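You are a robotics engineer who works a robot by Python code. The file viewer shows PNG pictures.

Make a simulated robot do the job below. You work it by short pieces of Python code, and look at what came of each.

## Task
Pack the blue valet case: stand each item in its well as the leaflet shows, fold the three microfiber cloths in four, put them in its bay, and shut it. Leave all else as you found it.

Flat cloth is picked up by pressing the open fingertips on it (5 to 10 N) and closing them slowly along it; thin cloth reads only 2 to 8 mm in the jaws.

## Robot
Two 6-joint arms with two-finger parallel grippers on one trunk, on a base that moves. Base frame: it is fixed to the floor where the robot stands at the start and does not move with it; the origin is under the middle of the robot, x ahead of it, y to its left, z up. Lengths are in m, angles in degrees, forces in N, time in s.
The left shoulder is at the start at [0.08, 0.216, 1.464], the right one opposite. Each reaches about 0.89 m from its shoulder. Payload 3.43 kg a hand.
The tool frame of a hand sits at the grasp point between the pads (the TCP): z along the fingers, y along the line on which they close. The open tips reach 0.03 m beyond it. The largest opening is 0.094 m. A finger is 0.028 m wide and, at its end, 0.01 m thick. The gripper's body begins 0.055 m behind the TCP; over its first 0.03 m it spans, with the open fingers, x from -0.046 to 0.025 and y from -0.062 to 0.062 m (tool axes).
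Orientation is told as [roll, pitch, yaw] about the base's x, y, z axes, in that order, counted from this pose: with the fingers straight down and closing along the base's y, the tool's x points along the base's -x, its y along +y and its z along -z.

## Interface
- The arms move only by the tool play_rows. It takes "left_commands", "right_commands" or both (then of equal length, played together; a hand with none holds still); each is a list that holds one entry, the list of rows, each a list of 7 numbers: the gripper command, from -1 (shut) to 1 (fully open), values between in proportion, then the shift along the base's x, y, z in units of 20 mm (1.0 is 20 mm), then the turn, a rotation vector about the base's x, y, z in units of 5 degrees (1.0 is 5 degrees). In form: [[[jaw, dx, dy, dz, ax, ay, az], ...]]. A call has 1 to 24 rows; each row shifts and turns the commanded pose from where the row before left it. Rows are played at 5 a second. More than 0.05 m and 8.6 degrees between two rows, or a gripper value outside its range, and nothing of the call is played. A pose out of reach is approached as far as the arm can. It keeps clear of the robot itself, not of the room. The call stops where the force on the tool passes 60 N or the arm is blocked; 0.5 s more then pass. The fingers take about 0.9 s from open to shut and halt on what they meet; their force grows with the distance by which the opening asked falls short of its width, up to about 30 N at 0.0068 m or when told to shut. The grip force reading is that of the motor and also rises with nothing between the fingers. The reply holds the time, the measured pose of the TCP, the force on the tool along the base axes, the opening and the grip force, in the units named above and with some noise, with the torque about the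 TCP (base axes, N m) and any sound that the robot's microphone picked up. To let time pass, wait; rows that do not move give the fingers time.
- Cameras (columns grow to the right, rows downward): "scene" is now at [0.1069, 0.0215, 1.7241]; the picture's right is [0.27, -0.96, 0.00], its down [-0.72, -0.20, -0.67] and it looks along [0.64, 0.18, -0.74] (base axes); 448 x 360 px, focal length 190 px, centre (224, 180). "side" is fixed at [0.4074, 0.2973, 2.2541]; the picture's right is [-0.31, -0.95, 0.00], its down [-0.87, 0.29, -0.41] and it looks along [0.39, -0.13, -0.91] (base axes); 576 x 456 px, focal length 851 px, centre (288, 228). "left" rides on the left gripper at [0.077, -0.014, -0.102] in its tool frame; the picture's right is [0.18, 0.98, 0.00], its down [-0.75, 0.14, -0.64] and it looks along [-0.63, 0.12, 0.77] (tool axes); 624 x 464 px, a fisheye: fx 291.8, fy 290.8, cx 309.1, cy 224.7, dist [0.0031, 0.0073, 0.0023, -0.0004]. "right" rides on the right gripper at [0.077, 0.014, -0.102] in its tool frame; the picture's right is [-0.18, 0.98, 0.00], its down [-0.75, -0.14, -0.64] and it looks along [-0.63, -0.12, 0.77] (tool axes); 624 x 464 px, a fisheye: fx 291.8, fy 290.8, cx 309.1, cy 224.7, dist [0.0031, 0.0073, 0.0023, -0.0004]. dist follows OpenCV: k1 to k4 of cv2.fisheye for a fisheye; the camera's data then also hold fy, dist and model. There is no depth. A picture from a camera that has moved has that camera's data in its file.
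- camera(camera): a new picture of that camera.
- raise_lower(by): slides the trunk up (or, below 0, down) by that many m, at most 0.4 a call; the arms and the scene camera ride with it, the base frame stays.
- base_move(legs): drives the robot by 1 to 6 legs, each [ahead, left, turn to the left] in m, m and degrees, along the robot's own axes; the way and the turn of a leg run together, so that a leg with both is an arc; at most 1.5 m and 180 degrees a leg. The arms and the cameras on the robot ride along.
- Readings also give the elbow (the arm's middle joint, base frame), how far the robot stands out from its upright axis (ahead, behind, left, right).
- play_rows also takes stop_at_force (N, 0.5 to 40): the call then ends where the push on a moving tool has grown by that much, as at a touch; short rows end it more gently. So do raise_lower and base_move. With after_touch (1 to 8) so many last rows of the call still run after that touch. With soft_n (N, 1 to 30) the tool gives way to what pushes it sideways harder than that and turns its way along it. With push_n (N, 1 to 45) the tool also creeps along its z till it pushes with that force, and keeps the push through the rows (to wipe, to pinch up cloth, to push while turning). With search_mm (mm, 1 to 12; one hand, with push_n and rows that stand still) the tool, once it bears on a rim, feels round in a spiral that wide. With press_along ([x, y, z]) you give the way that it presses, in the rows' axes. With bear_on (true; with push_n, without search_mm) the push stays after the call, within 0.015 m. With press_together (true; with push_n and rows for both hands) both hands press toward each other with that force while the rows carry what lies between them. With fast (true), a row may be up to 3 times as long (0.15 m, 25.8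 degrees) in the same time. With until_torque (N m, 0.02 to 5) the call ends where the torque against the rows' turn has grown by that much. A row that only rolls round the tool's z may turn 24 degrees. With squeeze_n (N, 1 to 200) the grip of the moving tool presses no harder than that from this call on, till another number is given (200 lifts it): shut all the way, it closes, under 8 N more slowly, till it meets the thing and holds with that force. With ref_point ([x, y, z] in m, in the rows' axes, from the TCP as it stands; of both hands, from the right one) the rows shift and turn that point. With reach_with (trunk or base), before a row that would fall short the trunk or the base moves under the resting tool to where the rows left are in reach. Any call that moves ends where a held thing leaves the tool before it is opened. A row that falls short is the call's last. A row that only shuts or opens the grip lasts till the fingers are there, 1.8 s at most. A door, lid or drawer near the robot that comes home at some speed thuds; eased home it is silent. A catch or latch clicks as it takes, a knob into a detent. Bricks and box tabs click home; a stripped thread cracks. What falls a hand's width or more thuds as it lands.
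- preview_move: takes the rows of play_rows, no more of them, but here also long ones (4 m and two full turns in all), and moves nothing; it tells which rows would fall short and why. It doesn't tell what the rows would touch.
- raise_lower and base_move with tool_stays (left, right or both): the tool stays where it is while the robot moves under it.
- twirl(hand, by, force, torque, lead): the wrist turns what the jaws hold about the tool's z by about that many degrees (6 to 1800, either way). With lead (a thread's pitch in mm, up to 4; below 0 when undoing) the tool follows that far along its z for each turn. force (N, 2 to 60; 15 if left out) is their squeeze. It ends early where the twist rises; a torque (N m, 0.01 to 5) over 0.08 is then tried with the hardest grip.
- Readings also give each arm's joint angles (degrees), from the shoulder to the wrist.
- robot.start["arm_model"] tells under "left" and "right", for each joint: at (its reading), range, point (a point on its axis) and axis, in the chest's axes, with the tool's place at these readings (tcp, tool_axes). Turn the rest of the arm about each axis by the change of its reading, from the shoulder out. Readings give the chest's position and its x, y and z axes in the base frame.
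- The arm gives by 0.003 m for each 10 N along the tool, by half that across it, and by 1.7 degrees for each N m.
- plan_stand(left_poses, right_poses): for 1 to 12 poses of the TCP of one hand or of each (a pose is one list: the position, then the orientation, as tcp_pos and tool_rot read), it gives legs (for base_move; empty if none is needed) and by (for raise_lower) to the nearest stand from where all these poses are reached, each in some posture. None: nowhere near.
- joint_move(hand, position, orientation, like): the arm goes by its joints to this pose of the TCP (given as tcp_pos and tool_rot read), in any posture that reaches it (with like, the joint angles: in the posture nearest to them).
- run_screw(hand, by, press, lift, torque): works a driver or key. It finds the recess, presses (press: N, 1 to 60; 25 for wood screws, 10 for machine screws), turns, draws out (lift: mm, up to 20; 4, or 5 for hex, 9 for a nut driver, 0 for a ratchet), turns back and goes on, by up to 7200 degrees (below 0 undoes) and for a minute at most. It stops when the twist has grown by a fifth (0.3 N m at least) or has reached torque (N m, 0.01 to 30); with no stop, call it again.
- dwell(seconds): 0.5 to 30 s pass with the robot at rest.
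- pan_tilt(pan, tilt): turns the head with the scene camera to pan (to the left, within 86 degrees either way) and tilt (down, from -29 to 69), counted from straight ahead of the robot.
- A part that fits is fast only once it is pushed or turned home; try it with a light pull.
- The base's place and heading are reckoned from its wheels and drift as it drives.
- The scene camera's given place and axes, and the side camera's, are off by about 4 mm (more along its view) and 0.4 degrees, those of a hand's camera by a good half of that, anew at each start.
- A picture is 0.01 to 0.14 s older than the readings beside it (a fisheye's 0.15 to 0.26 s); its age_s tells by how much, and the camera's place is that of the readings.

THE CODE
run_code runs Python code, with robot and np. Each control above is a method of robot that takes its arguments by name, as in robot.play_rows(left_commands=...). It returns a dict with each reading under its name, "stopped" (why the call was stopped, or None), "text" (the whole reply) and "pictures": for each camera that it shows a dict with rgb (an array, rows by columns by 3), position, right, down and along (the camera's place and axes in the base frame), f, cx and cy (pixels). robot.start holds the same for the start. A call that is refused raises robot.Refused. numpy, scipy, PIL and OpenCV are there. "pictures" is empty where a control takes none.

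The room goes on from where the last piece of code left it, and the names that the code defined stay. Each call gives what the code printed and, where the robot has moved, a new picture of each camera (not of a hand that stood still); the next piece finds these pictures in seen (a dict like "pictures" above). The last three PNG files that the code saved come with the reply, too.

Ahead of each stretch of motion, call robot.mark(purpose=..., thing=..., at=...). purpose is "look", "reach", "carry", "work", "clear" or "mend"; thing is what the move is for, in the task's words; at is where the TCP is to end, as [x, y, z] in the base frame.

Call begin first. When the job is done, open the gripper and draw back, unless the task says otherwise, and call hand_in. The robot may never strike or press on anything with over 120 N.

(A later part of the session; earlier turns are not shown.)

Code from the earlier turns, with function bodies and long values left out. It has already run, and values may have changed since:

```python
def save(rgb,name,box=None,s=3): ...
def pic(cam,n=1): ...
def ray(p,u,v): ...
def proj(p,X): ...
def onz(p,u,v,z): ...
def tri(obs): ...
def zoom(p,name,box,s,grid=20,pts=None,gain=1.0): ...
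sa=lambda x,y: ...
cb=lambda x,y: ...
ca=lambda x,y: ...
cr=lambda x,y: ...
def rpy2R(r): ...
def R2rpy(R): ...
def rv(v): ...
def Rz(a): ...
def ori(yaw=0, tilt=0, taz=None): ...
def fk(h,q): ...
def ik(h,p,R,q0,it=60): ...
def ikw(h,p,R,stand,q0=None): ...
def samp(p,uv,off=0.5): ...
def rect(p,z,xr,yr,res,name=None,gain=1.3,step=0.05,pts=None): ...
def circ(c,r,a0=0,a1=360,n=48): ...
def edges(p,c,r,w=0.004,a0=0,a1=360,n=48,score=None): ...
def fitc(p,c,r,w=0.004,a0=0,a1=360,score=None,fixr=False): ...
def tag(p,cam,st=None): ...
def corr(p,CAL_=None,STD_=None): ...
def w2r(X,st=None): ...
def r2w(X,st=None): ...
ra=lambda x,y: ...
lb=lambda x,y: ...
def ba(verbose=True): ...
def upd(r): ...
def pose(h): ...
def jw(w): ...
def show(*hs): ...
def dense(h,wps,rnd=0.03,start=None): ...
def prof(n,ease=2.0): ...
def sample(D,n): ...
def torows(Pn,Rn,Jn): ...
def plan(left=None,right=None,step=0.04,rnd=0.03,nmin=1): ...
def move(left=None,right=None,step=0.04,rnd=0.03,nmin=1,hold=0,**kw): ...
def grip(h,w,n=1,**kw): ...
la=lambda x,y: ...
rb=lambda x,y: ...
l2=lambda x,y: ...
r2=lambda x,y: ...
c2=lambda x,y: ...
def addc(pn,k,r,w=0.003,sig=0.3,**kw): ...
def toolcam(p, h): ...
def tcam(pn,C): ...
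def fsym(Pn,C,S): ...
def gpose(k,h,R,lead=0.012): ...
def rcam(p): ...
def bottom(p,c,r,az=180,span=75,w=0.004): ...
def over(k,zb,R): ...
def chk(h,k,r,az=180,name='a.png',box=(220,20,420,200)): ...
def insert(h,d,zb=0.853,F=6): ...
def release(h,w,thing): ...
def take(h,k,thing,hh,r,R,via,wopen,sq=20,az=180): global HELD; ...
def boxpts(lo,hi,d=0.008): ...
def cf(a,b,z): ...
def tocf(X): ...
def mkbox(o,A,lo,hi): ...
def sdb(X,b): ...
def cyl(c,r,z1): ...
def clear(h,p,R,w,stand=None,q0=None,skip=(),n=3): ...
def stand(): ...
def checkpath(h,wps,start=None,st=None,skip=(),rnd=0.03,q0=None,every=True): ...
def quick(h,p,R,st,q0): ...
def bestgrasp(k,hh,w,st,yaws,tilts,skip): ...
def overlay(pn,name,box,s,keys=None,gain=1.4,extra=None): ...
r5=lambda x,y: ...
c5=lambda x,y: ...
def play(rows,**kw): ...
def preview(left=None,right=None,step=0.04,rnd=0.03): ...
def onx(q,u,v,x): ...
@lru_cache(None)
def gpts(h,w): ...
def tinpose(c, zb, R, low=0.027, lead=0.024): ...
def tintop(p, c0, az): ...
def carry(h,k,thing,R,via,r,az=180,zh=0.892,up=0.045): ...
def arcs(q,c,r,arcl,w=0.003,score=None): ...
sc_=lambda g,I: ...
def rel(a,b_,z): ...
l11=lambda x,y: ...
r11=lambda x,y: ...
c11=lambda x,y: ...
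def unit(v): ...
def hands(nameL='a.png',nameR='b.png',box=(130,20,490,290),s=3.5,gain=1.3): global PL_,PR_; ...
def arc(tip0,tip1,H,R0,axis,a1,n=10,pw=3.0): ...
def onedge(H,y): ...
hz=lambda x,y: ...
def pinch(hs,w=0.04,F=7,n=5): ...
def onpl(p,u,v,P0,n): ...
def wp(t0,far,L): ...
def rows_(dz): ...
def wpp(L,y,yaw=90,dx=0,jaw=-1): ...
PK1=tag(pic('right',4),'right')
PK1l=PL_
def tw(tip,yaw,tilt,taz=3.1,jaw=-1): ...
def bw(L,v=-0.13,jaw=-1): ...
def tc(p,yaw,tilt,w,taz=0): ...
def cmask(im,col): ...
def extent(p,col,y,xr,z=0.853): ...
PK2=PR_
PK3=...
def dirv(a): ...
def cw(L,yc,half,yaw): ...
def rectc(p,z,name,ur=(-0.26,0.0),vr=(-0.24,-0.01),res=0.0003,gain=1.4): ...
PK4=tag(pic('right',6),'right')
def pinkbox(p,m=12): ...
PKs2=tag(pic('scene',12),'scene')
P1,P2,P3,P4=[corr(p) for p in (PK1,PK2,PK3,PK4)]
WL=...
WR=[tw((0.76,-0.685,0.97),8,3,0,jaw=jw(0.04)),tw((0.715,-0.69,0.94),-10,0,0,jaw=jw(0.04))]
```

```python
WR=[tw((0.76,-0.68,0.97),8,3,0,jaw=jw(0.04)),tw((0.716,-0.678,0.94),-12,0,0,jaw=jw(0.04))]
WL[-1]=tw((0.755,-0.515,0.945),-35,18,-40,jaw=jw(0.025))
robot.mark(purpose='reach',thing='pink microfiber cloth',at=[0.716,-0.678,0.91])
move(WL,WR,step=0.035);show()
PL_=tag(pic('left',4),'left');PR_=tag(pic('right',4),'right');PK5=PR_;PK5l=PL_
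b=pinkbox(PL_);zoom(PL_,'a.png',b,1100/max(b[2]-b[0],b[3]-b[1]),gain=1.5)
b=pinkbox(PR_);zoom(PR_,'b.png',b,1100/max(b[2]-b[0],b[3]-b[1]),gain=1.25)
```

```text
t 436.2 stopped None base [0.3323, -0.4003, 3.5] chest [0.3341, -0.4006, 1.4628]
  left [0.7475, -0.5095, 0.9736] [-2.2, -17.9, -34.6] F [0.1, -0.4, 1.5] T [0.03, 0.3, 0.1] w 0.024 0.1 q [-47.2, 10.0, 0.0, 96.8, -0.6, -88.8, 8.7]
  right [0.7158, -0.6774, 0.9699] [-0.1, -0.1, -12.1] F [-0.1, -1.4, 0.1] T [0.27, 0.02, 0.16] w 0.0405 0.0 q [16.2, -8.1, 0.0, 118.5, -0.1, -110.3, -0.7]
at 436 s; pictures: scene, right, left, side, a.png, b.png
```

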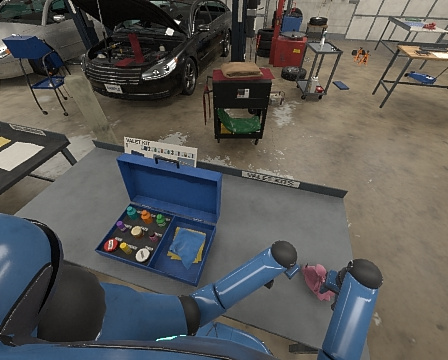

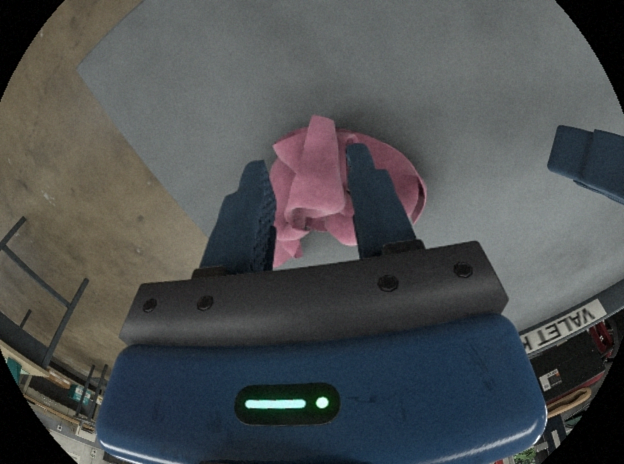

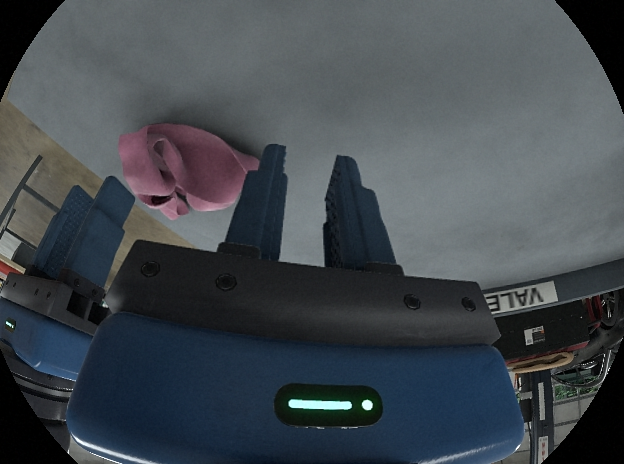

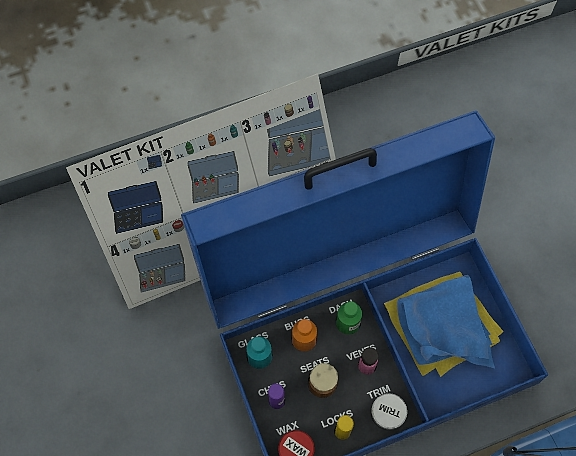

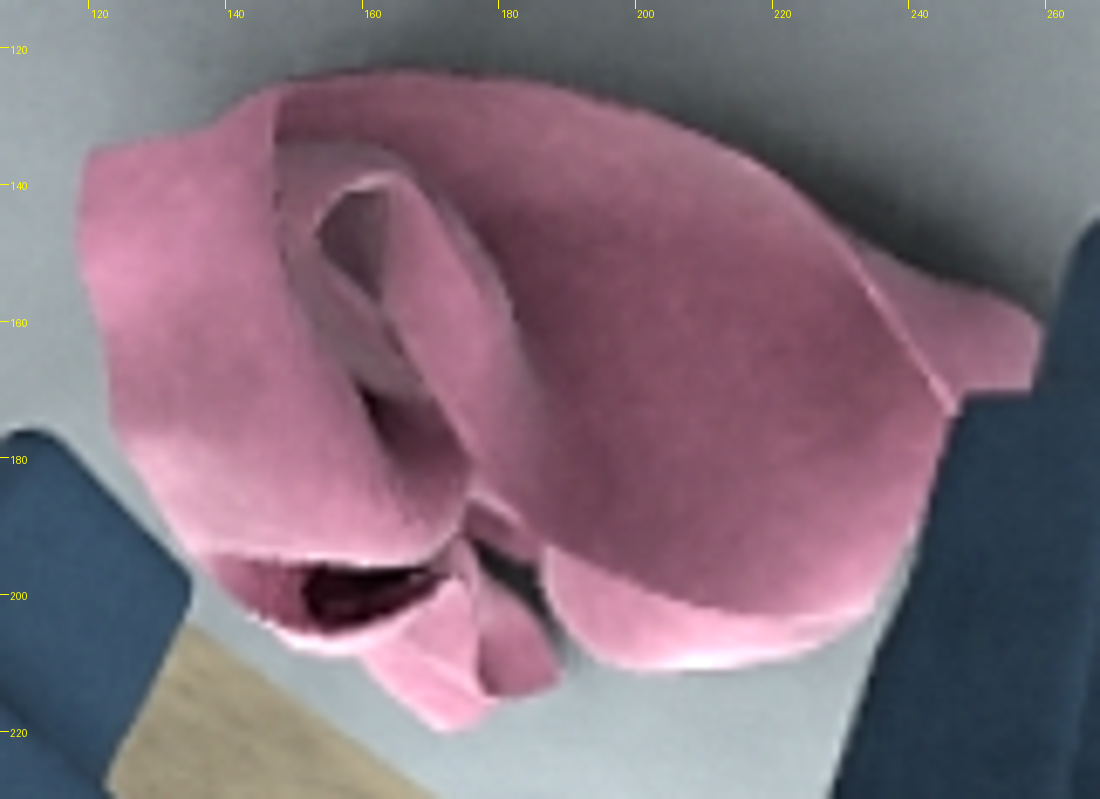

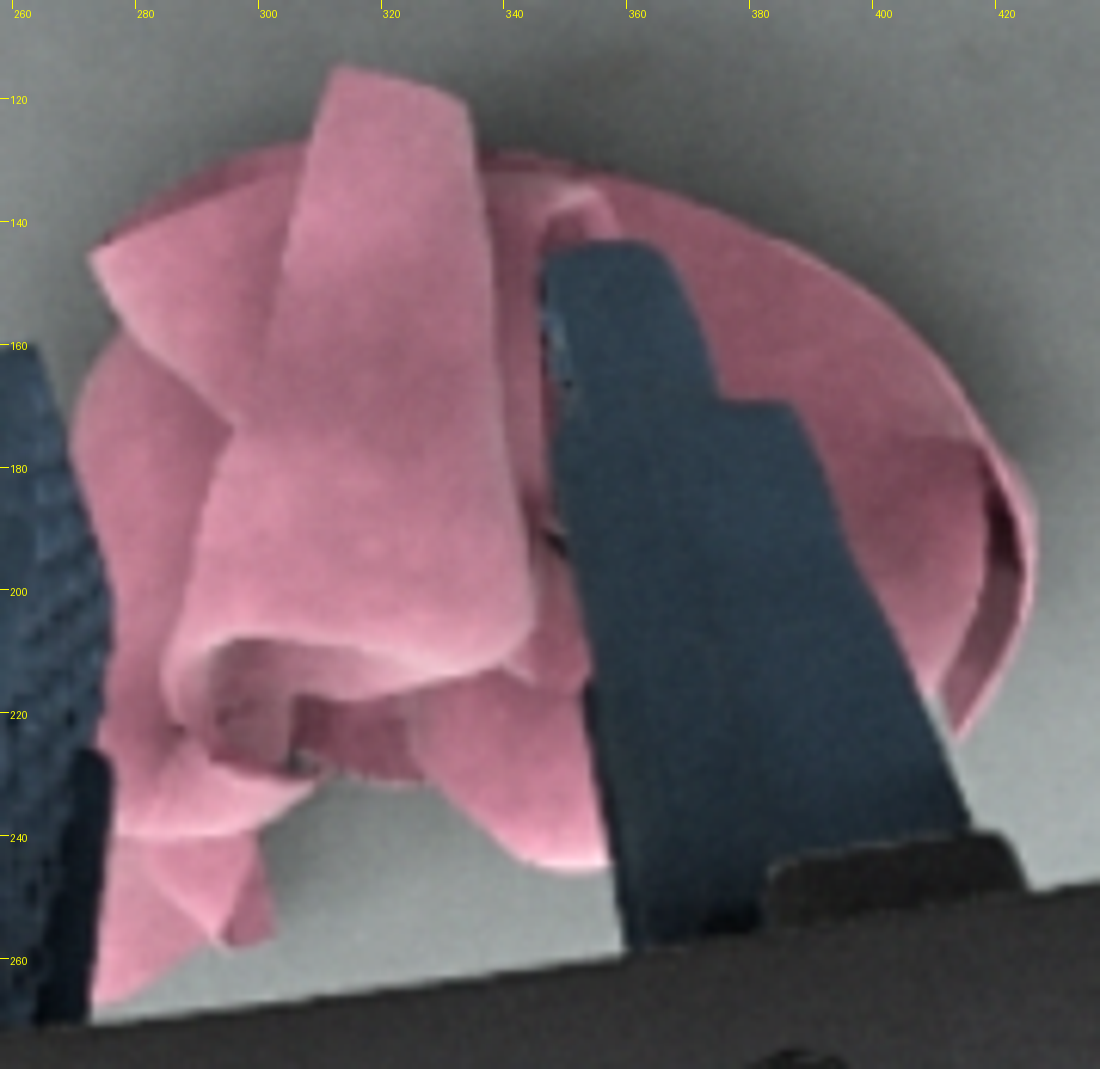

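```python
P5=corr(PK5);P5l=corr(PK5l);P1l=corr(PK1l)
for nm,obs in (('B',[(P1,319,97),(P3,457.5,140),(P5,312,114),(P5l,120,135)]),('kink',[(P5,334,121),(P5l,139,131),(P1,308,107)]),('D',[(P5,272,145),(P1,285,36),(P4,270,6)]),('A',[(P1,184,168),(P2,191,144),(P3,300,195),(P5,413,225),(P1l,70.5,232)]),('Abase',[(P1l,88,200),(P5l,260,162)]),('loop',[(P5,355,135),(P5l,165,139)])):
    X,e=tri(obs);print(nm,X.round(3),e)
def epi(pa,ua,pb,curve):
    # point on ray ua of pa whose projection in pb is nearest the polyline curve
    d=ray(pa,*ua);ts=np.arange(0.08,0.4,0.0005);X=pa['position']+ts[:,None]*d;uv=proj(pb,X)
    c=np.array(curve,float);cc=np.concatenate([np.linspace(c[i],c[i+1],40) for i in range(len(c)-1)])
    dd=np.linalg.norm(uv[:,None]-cc[None],axis=2).min(1);i=dd.argmin();return X[i].round(3),dd[i].round(1)
hem1=[(120,135),(118.5,145),(121,160),(124,177),(135,194)]
for u in ((308,128),(305,148),(302,164),(296,174),(290,195)): print('hem1',epi(P5,u,P5l,hem1))
hemA=[(70.5,232),(72,220),(69,200),(66,175),(60,160),(47,140),(25,125)]
for u in ((420,214),(425,203),(425,192),(420,180),(410,163),(395,149)): print('hemA',epi(P5,u,P1l,hemA))
lump=[(414,212),(418,195),(418,182)]
```

```text
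B [ 0.698 -0.67   0.894] [array([ 1.5, -1. ]), array([ 0.3, -0.4]), array([1.5, 0.5]), array([0.4, 0.7])]
kink [ 0.709 -0.66   0.884] [array([-1.3, -1.8]), array([1.1, 1.6]), array([0.4, 0.4])]
D [ 0.718 -0.711  0.866] [array([0.7, 0.6]), array([ 0.6, -0.8]), array([ 0.2, -0.1])]
A [ 0.833 -0.624  0.877] [array([ 0.2, -0.8]), array([ 1. , -0.5]), array([-0.1, -0. ]), array([0.7, 0. ]), array([-0.1,  1.2])]
Abase [ 0.805 -0.602  0.856] [array([0.1, 0.7]), array([-0.4, -0.6])]
loop [ 0.729 -0.65   0.878] [array([0.1, 0.3]), array([-0.1, -0.3])]
hem1 (array([ 0.704, -0.676,  0.899]), np.float64(0.2))
hem1 (array([ 0.714, -0.682,  0.903]), np.float64(0.2))
hem1 (array([ 0.723, -0.688,  0.907]), np.float64(0.2))
hem1 (array([ 0.728, -0.695,  0.906]), np.float64(0.1))
hem1 (array([ 0.743, -0.706,  0.904]), np.float64(0.2))
hemA (array([ 0.821, -0.617,  0.878]), np.float64(0.2))
hemA (array([ 0.81 , -0.61 ,  0.878]), np.float64(0.2))
hemA (array([ 0.799, -0.608,  0.877]), np.float64(0.1))
hemA (array([ 0.789, -0.61 ,  0.873]), np.float64(0.2))
hemA (array([ 0.775, -0.613,  0.865]), np.float64(0.2))
hemA (array([ 0.762, -0.622,  0.858]), np.float64(0.2))
at 436 s; pictures: none, as the robot has not moved
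```

```python
WR=[tw((0.719,-0.676,0.915),-15,0,0,jaw=jw(0.046)),tw((0.720,-0.676,0.884),-15,0,0,jaw=jw(0.046))]
robot.mark(purpose='reach',thing='pink microfiber cloth',at=list(WR[-1][0]))
move(None,WR,step=0.02,rnd=0.01)
PR_=tag(pic('right',2),'right');zoom(PR_,'a.png',(200,60,440,280),4,gain=1.25)
play({'right':[[jw(0.025),0,0,0,0,0,0],[-1,0,0,0,0,0,0]]});show('right')
PR_=tag(pic('right',2),'right');zoom(PR_,'b.png',(200,60,440,280),4,gain=1.25)
PL_=tag(pic('left',3),'left');zoom(PL_,'c.png',(80,100,280,250),5,gain=1.5)
```

```text
t 440.3 stopped None base [0.3323, -0.4003, 3.5] chest [0.3342, -0.4008, 1.4628]
  right [0.7209, -0.6761, 0.9142] [-0.1, 0.1, -14.8] F [-0.8, -1.5, -0.3] T [0.21, -0.13, 0.04] w 0.0025 30.3 q [15.7, -8.6, 0.0, 108.9, -0.1, -100.4, 2.4]
at 440 s; pictures: scene, right, side, a.png, b.png, c.png
```

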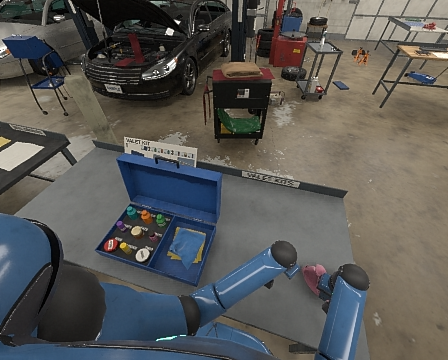

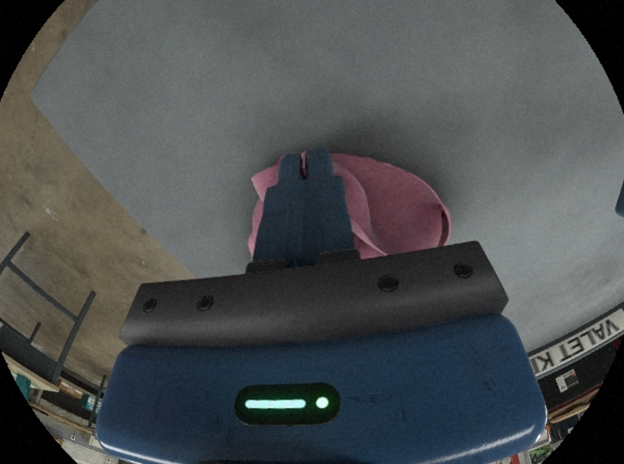

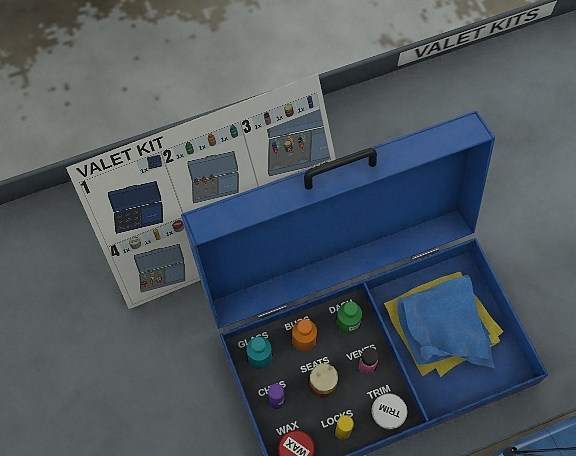

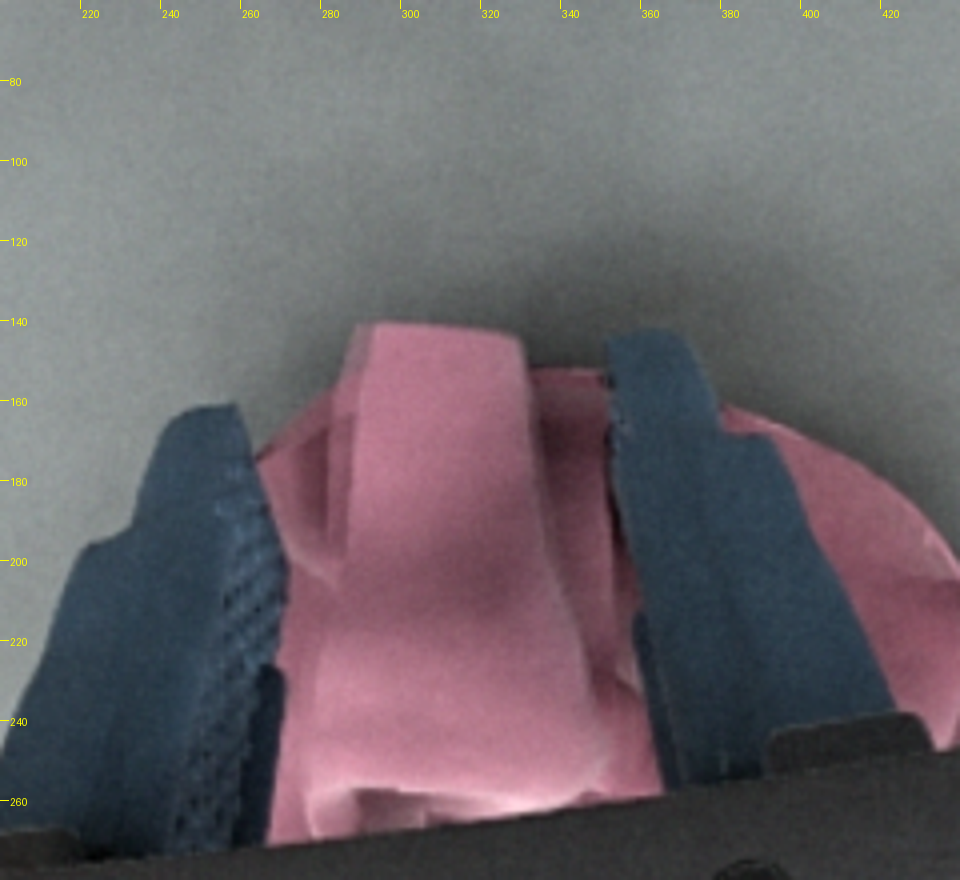

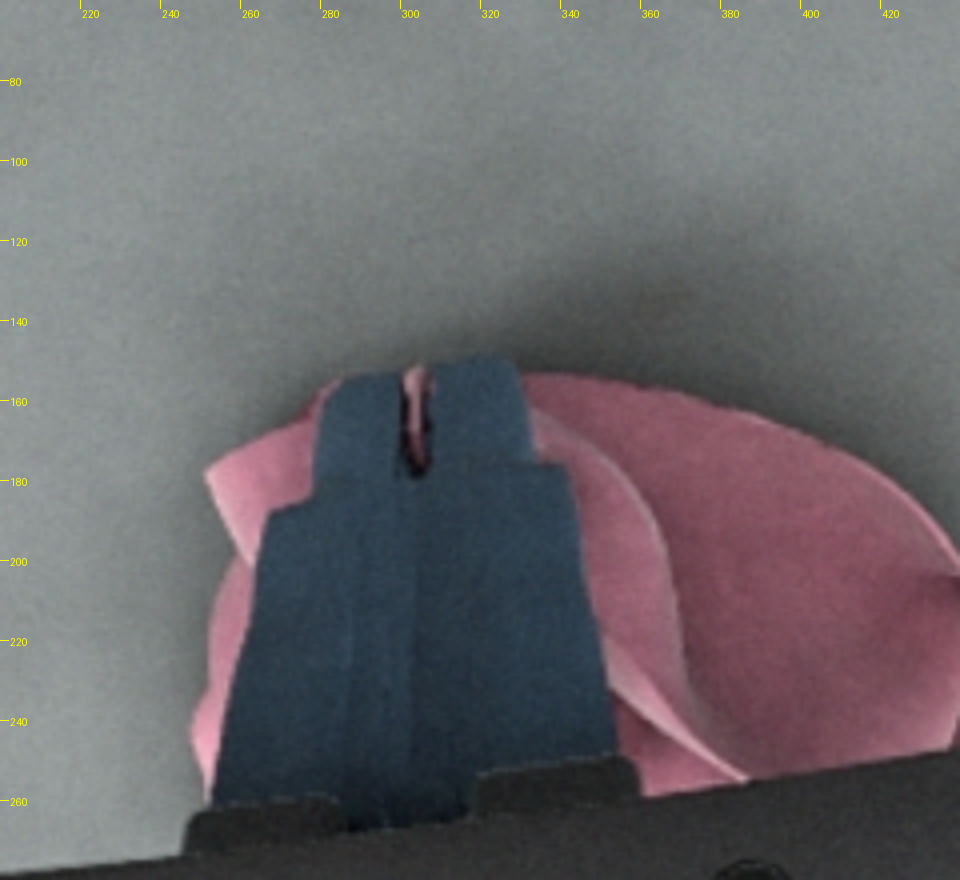

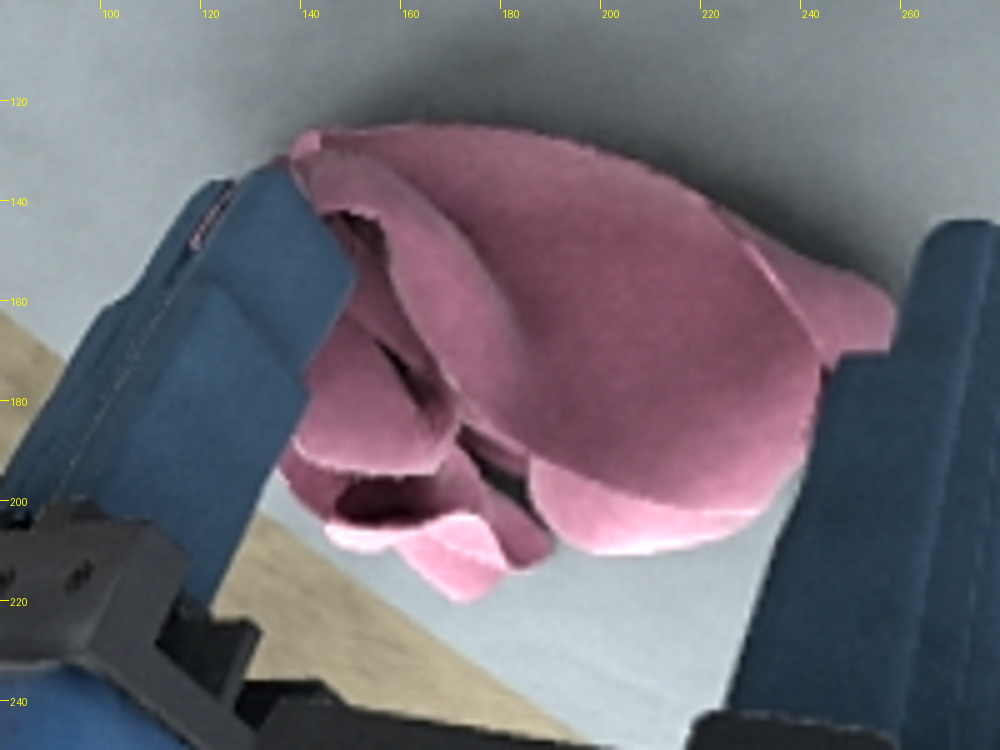

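```python
WR=[tw((0.712,-0.68,0.905),-13,8,30),tw((0.69,-0.70,0.93),-5,22,30)]
WL=[tw((0.78,-0.555,0.935),-34,18,-36,jaw=jw(0.022)),tw((0.81,-0.606,0.915),-33,18,-33,jaw=jw(0.022))]
if preview(WL,WR):
    robot.mark(purpose='reach',thing='pink microfiber cloth',at=[0.81,-0.61,0.89])
    move(WL,WR,step=0.02,rnd=0.01);show()
    PL_=tag(pic('left',4),'left');PR_=tag(pic('right',4),'right')
    zoom(PL_,'a.png',(160,60,400,260),4.5,gain=1.5);zoom(PR_,'b.png',(240,80,500,280),4,gain=1.25)
```

```text
right hand would fall short: row 4, 5 (row 4: the arm would meet the robot's body; short by 0.013 m and 5.0 degrees; the last pose is in reach with the trunk moved by -0.1 m; with reach_with the robot looks for a place from which the rows are in reach)
at 440 s; pictures: scene, side
```

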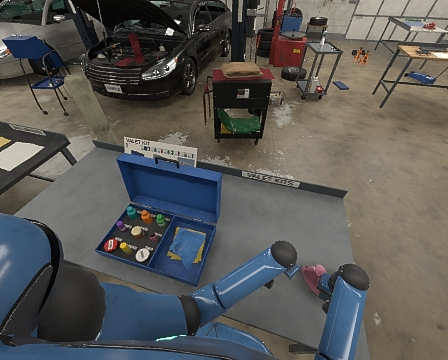

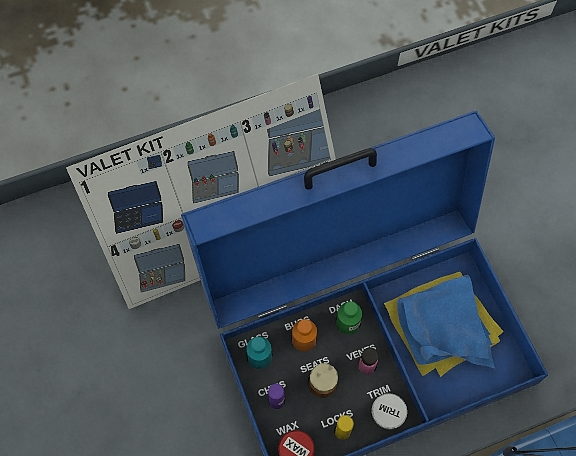

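```python
def handpts(tcp,R,side):
    # coarse points of gripper body + camera
    P=[]
    for x in (-0.046,0.025):
        for y in (-0.062,0,0.062):
            for z in (-0.055,-0.085,-0.12): P.append((x,y,z))
    for z in (-0.15,-0.19,-0.23):
        for a in range(0,360,45): P.append((0.045*np.cos(np.radians(a)),0.045*np.sin(np.radians(a)),z))
    P+=[(0.095,-0.014*side,-0.102),(0.095,-0.014*side,-0.125),(0,0.02,0.03),(0,-0.02,0.03)]
    return tcp+np.array(P)@R.T
from scipy.spatial import ConvexHull
from scipy.optimize import minimize
def handgap(wl,wr):
    A=handpts(wl[0],wl[1],1);B=handpts(wr[0],wr[1],-1)
    def dens(P):
        I=np.array([(i,j) for i in range(len(P)) for j in range(i) if np.linalg.norm(P[i]-P[j])<0.135])
        return np.concatenate([P[I[:,0]]*t+P[I[:,1]]*(1-t) for t in (0,.25,.5,.75,1)])
    from scipy.spatial import cKDTree
    return cKDTree(dens(A)).query(dens(B))[0].min()
Ag=tw((0.819,-0.616,0.862),-33,18,-33,jaw=jw(0.022))
for WR in ([tw((0.712,-0.682,0.90),-15,8,70),tw((0.70,-0.705,0.915),-15,22,70)],[tw((0.712,-0.682,0.90),-15,8,60),tw((0.70,-0.71,0.915),-20,20,60)]):
    print(handgap(Ag,WR[-1]),handgap(WL[-1],WR[-1]));preview(WL+[Ag],WR)
```

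```text
0.04029680753276244 0.04349249272319859
every row is in reach
0.04450994204275917 0.047609516736084094
every row is in reach
at 440 s; pictures: scene, side
```

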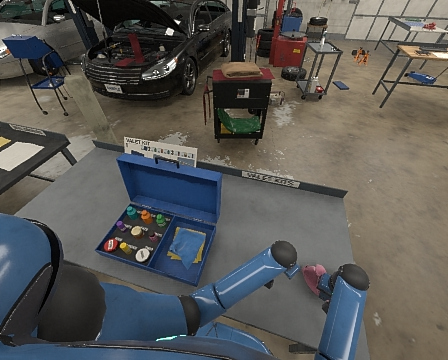

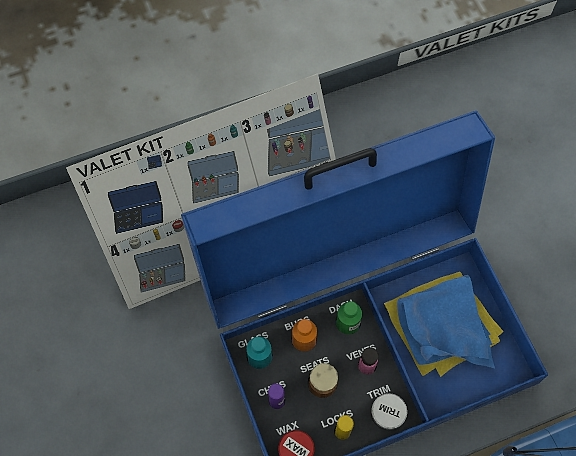

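```python
robot.mark(purpose='reach',thing='pink microfiber cloth',at=[0.81,-0.61,0.89])
move(WL,WR,step=0.02,rnd=0.01);show()
PL_=tag(pic('left',4),'left');PR_=tag(pic('right',4),'right')
zoom(PL_,'a.png',(160,60,400,260),4.5,gain=1.5);zoom(PR_,'b.png',(280,80,540,280),4,gain=1.25)
```

```text
t 442.4 stopped None base [0.3323, -0.4003, 3.5] chest [0.3342, -0.4008, 1.4628]
  left [0.8018, -0.6017, 0.9438] [0.2, -18.0, -33.1] F [0.0, -0.8, -0.4] T [0.13, 0.06, 0.14] w 0.021 0.3 q [-51.5, 27.6, 0.0, 65.5, -4.9, -75.7, 15.5]
  right [0.6947, -0.7185, 0.943] [19.7, -3.5, -20.4] F [-0.3, 0.1, -0.5] T [-0.02, -0.18, -0.05] w 0.0022 30.1 q [39.2, -10.6, 0.0, 113.7, 20.6, -104.3, -11.1]
at 443 s; pictures: scene, right, left, side, a.png, b.png
```

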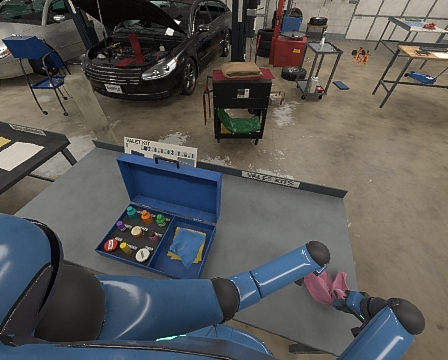

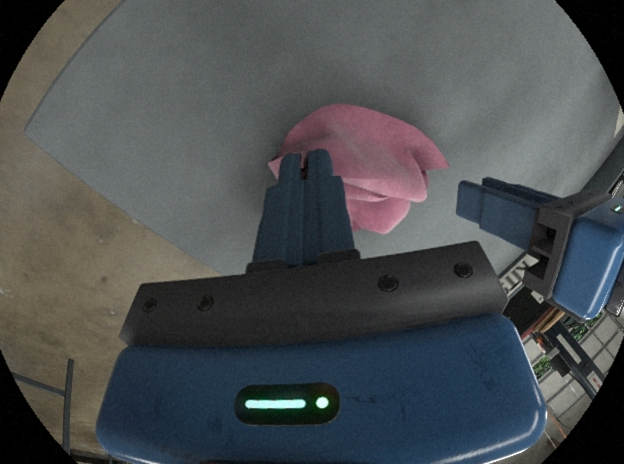

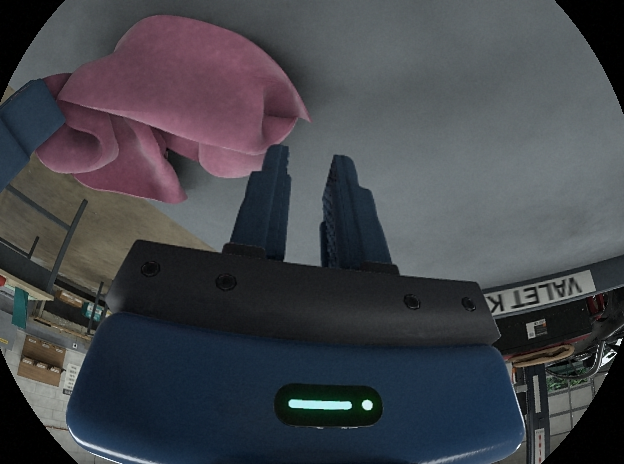

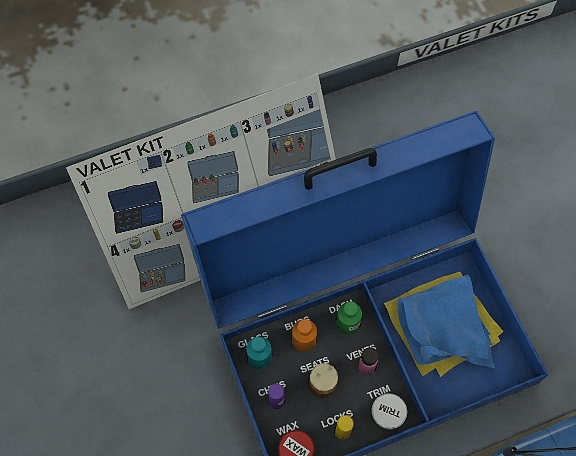

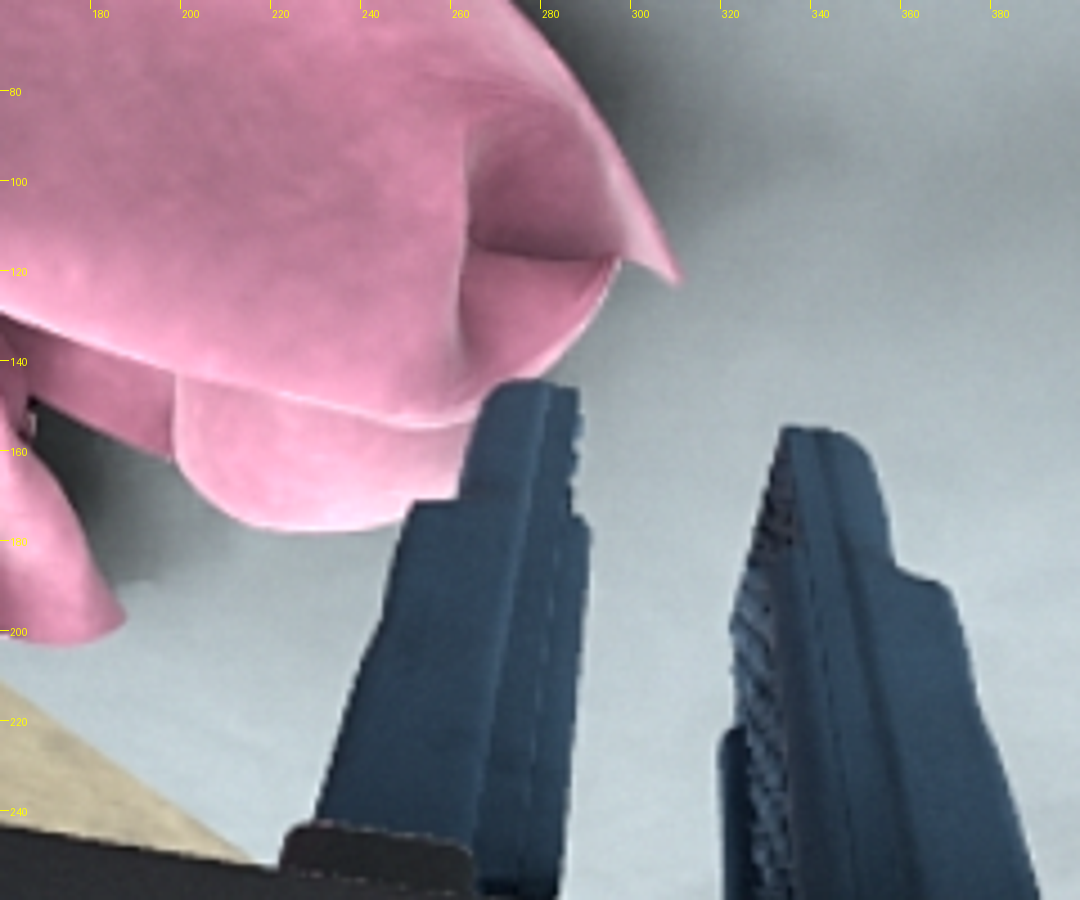

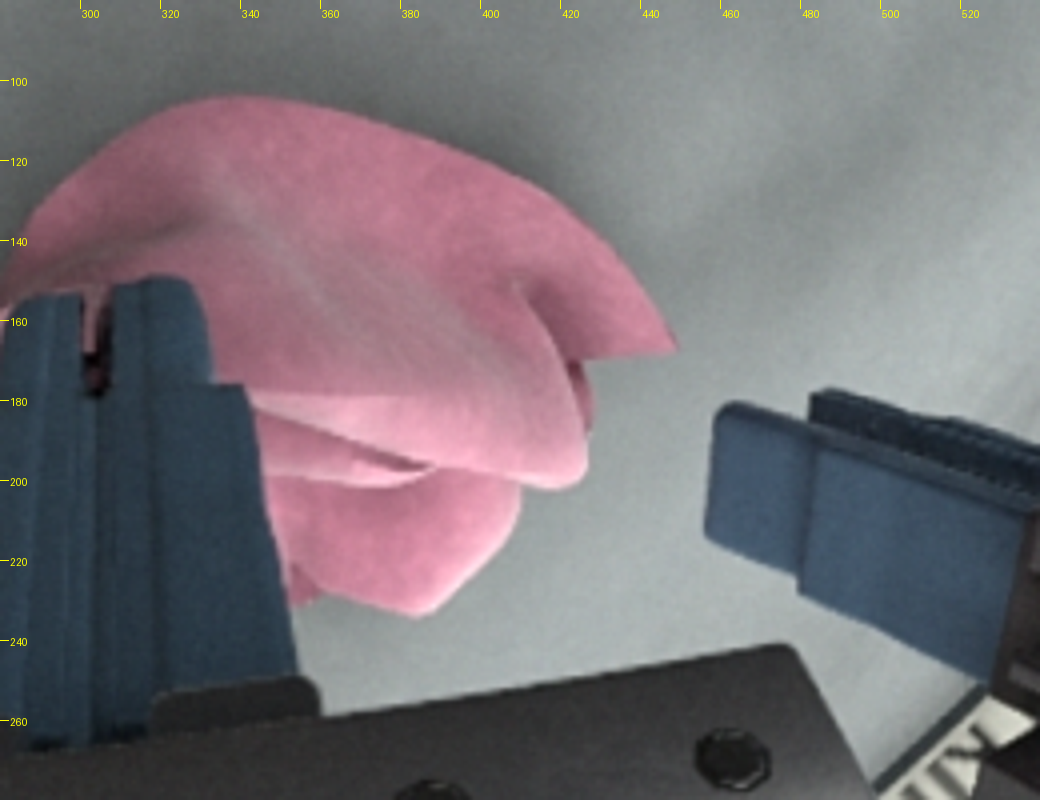

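```python
L=corr(PL_);R_=corr(PR_)
X,e=tri([(L,311.5,123),(R_,449.5,167.5)]);print(X.round(4),e)
hem=[(311.5,123),(305,108),(295,90),(285,74),(273,60),(255,43),(230,30),(200,19),(165,14),(140,20),(120,38)]
for u in ((445,158),(438,147),(428,137),(415,127),(395,118),(370,109),(340,104),(315,112)): print('hem',epi(R_,u,L,hem))
for u in ((440,168.5),(432,169),(425,170)): print('hem2',epi(R_,u,L,[(311.5,123),(298,117),(280,117),(265,114)]))
print('lump',epi(R_,(422,200),L,[(262,138),(262,150),(250,155),(230,151)]),epi(R_,(420,170),L,[(262,138),(264,114),(263,90)]),epi(R_,(428,182),L,[(298,117),(290,132),(275,144)]))
```

```text
[ 0.8003 -0.6043  0.883 ] [array([-0. ,  0.2]), array([-0. , -0.1])]
hem (array([ 0.79 , -0.605,  0.88 ]), np.float64(0.2))
hem (array([ 0.779, -0.606,  0.875]), np.float64(0.2))
hem (array([ 0.768, -0.61 ,  0.869]), np.float64(0.1))
hem (array([ 0.757, -0.615,  0.862]), np.float64(0.1))
hem (array([ 0.745, -0.626,  0.852]), np.float64(0.1))
hem (array([ 0.701, -0.656,  0.89 ]), np.float64(0.2))
hem (array([ 0.71 , -0.66 ,  0.844]), np.float64(0.0))
hem (array([ 0.73 , -0.671,  0.792]), np.float64(0.1))
hem2 (array([ 0.804, -0.609,  0.874]), np.float64(0.0))
hem2 (array([ 0.806, -0.614,  0.867]), np.float64(0.1))
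hem2 (array([ 0.793, -0.625,  0.875]), np.float64(0.1))
lump (array([ 0.797, -0.647,  0.896]), np.float64(0.0)) (array([ 0.788, -0.631,  0.876]), np.float64(0.3)) (array([ 0.809, -0.626,  0.874]), np.float64(0.2))
at 443 s; pictures: none, as the robot has not moved
```

```python
Rg=ori(-5,20,-70);g=np.array([0.792,-0.6135,0.862])
WL=[tw(g-Rg[:,2]*0.036,-5,20,-70,jaw=jw(0.021)),tw(g,-5,20,-70,jaw=jw(0.021))]
print(handgap(WL[-1],pose('right')),WL[0][0],WL[1][0])
if preview(WL):
    robot.mark(purpose='reach',thing='pink microfiber cloth',at=list(WL[-1][0]))
    move(WL,step=0.015,rnd=0.008);show('left')
    PL_=tag(pic('left',3),'left');PR_=tag(pic('right',3),'right')
    zoom(PL_,'a.png',(200,80,420,260),4.5,gain=1.5);zoom(PR_,'b.png',(330,90,530,250),5,gain=1.25)
```

```text
0.05735552288348418 [ 0.7843 -0.5923  0.924 ] [ 0.7885 -0.6039  0.8902]
every row is in reach
t 446.1 stopped None base [0.3323, -0.4003, 3.5] chest [0.3342, -0.4008, 1.4628]
  left [0.7886, -0.6033, 0.89] [-18.5, -8.3, -3.4] F [2.0, -1.1, 1.1] T [0.25, 0.42, 0.04] w 0.021 0.0 q [-47.8, 27.0, 0.0, 56.3, 9.5, -65.2, 37.0]
at 446 s; pictures: scene, left, side, a.png, b.png
```

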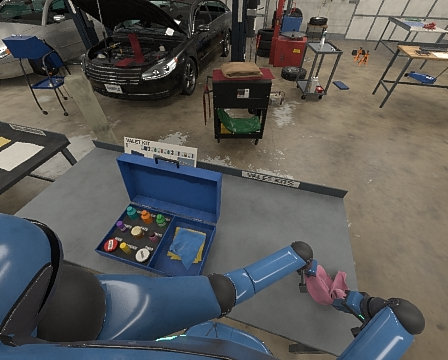

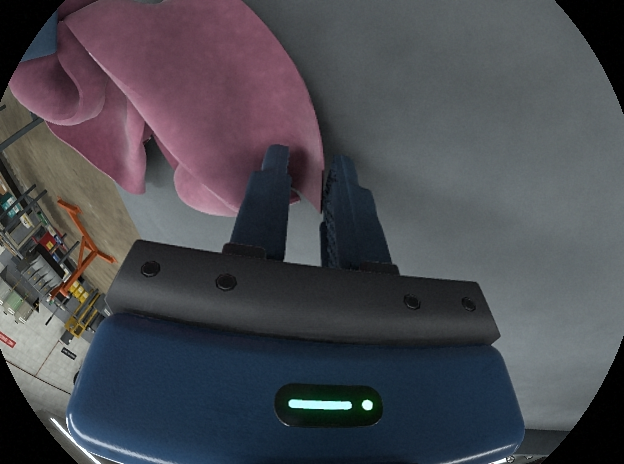

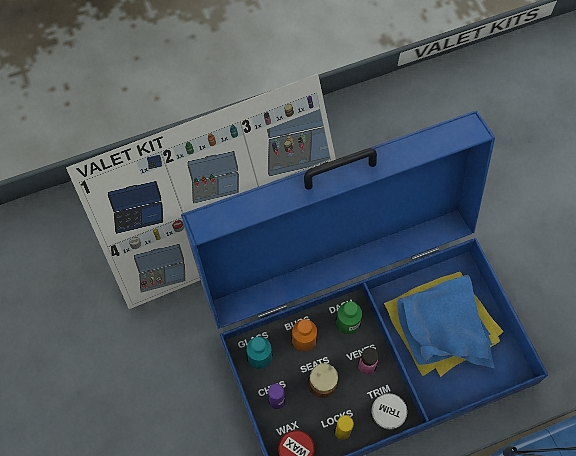

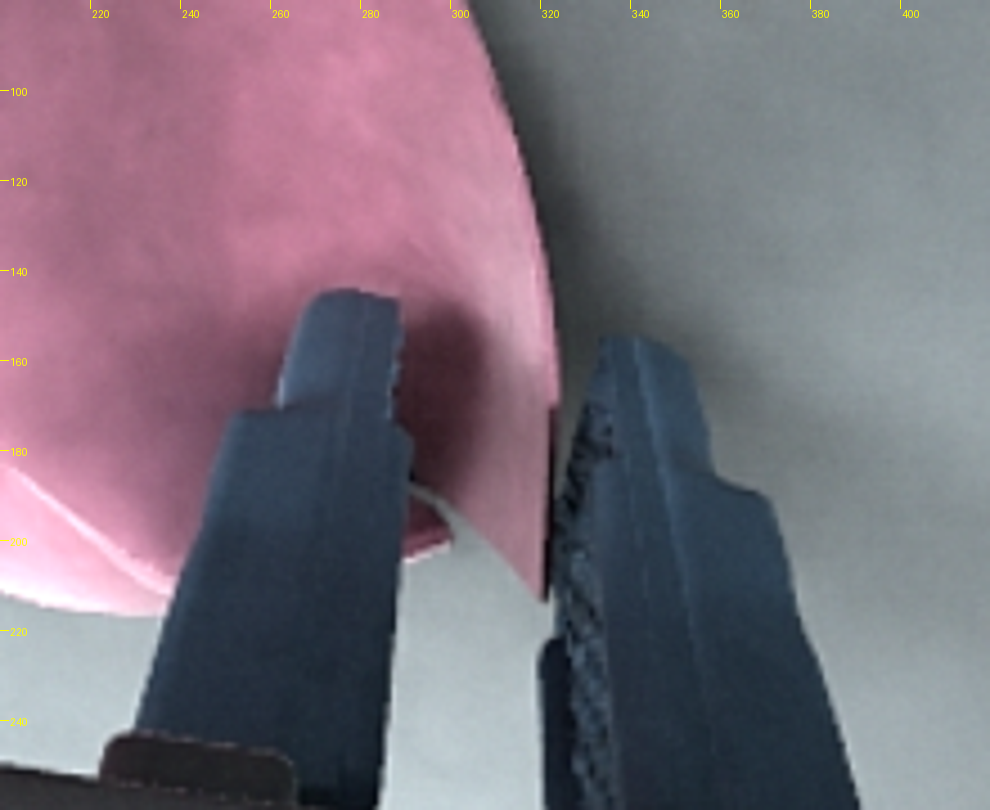

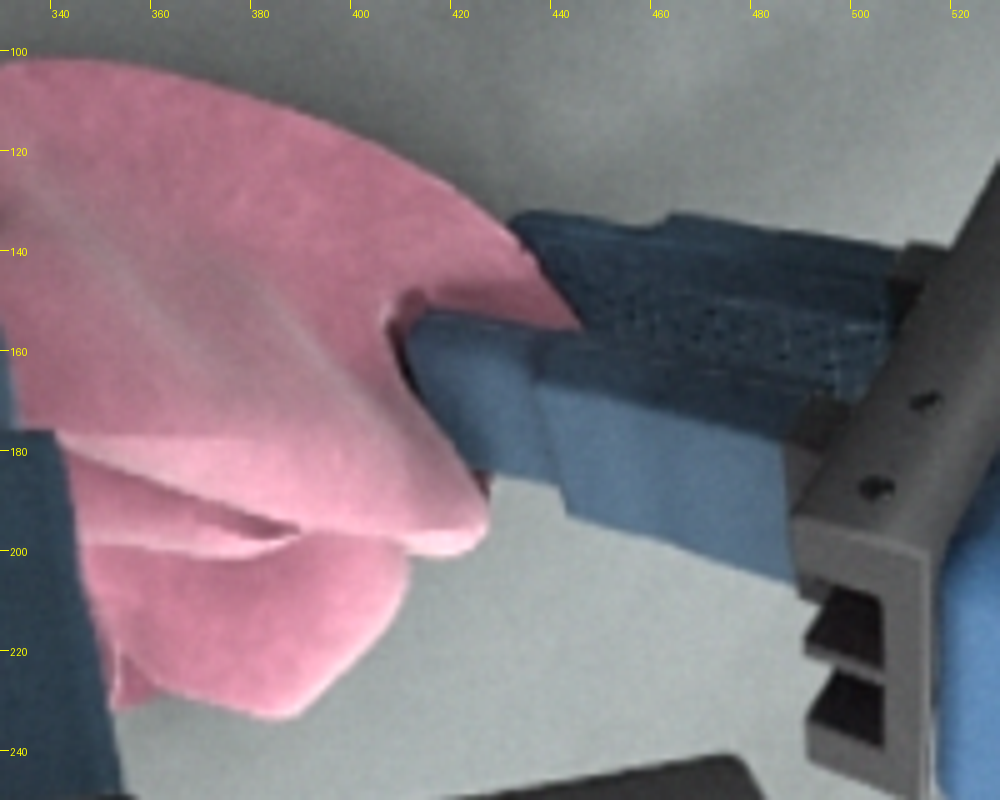

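```python
play({'left':[[-1,0,0,0,0,0,0]]*2});show('left')
WL=[tw((0.80,-0.545,0.93),18,18,-50),tw((0.80,-0.44,1.03),52,24,-20),tw((0.785,-0.36,1.10),75,31,-5),tw((0.782,-0.312,1.135),85,33,0)]
WR=[tw((0.722,-0.69,0.965),-3,17,40),tw((0.757,-0.64,1.045),18,24,15),tw((0.778,-0.575,1.105),33,31,3),tw((0.782,-0.536,1.135),40,33,0)]
print([round(handgap(a,b),3) for a,b in zip(WL,WR)])
ok=preview(WL,WR,step=0.025)
checkpath('left',WL,skip=('table',));checkpath('right',WR,skip=('table',))
PL_=tag(pic('left',3),'left');zoom(PL_,'a.png',(200,80,420,260),4.5,gain=1.5)
```

```text
t 447.7 stopped None base [0.3323, -0.4003, 3.5] chest [0.3342, -0.4008, 1.4628]
  left [0.7887, -0.6034, 0.89] [-18.5, -8.3, -3.4] F [1.3, -1.3, 1.5] T [0.16, 0.28, 0.09] w 0.002 29.8 q [-47.8, 27.0, 0.0, 56.2, 9.5, -65.2, 37.0]
[np.float64(0.071), np.float64(0.078), np.float64(0.053), np.float64(0.052)]
every row is in reach
n 24 max ik err 0.0001 end q [ -31.    4.    0.  138.  -16. -111.  103.] max|q6| 111.0 max dq 6.0
   ((0.154, 'fing', 'lid'), 24, array([ 0.766, -0.312,  1.16 ]), array([ -31.,    4.,    0.,  138.,  -16., -111.,  103.]), np.float64(0.0001))
   ((0.178, 'upper', 'wallF'), 12, array([ 0.79 , -0.469,  1.026]), array([-41.,  11.,   0., 104.,  -3., -93.,  78.]), np.float64(0.0))
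n 19 max ik err 0.0001 end q [ -15.   -3.    0.  146.  -11. -111.  -28.] max|q6| 111.0 max dq 5.0
   ((0.343, 'body', 'lid'), 19, array([ 0.766, -0.536,  1.16 ]), array([ -15.,   -3.,    0.,  146.,  -11., -111.,  -28.]), np.float64(0.0001))
   ((0.416, 'upper', 'wallF'), 0, array([ 0.694, -0.719,  0.943]), array([  39.,  -11.,    0.,  114.,   21., -104.,  -11.]), np.float64(0.0))
at 448 s; pictures: scene, left, side, a.png
```

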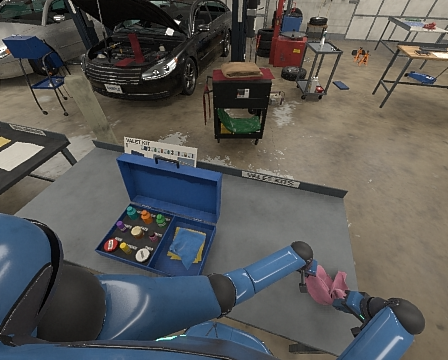

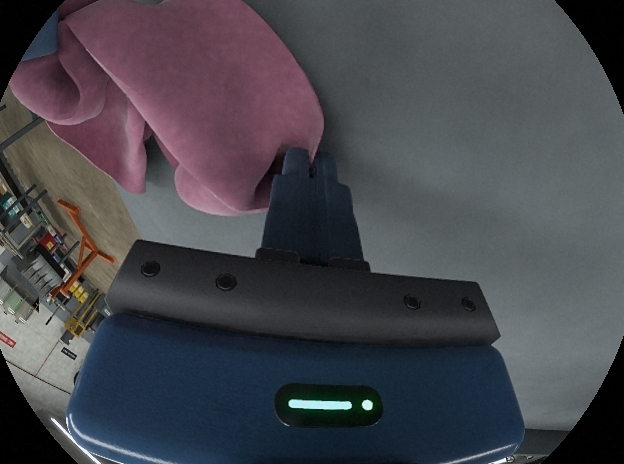

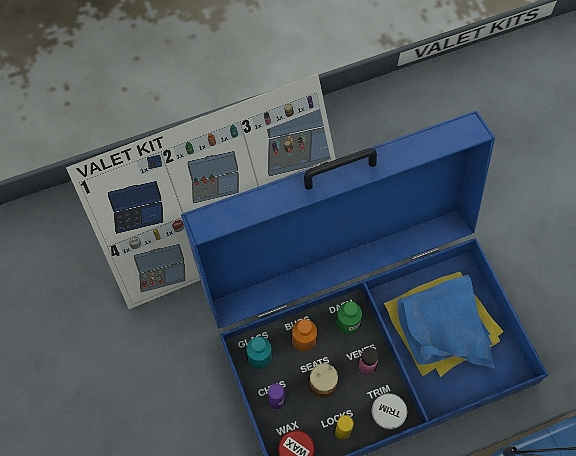

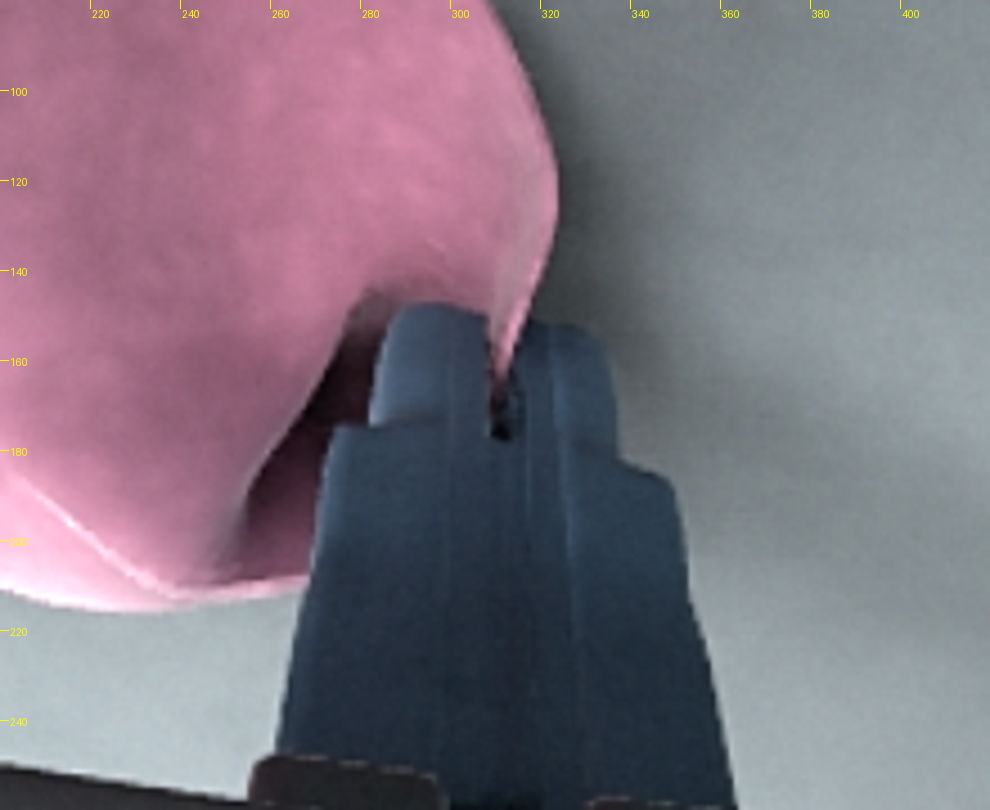

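```python
robot.mark(purpose='work',thing='pink microfiber cloth',at=list(WL[-1][0]))
move(WL,WR,step=0.025,hold=2);show()
S0=corr(tag(pic('scene',4),'scene'));zoom(S0,'s.png',(200,180,350,320),6.5,gain=1.2)
hands(box=(100,0,560,300),s=2.4)
```

```text
t 452.6 stopped None base [0.3323, -0.4003, 3.5] chest [0.3341, -0.4009, 1.4628]
  left [0.765, -0.3123, 1.1596] [-32.7, -2.9, 85.8] F [0.9, 1.4, -0.7] T [-0.1, 0.08, -0.04] w 0.002 29.8 q [-30.9, 3.8, 0.0, 138.4, -15.8, -111.7, 102.6]
  right [0.7659, -0.5353, 1.1612] [-22.4, -24.8, 45.0] F [-1.0, -0.6, -0.9] T [0.1, -0.26, 0.06] w 0.002 30.0 q [-14.9, -2.3, 0.0, 146.0, -10.4, -111.8, -28.3]
at 453 s; pictures: scene, right, left, side, s.png, a.png, b.png
```

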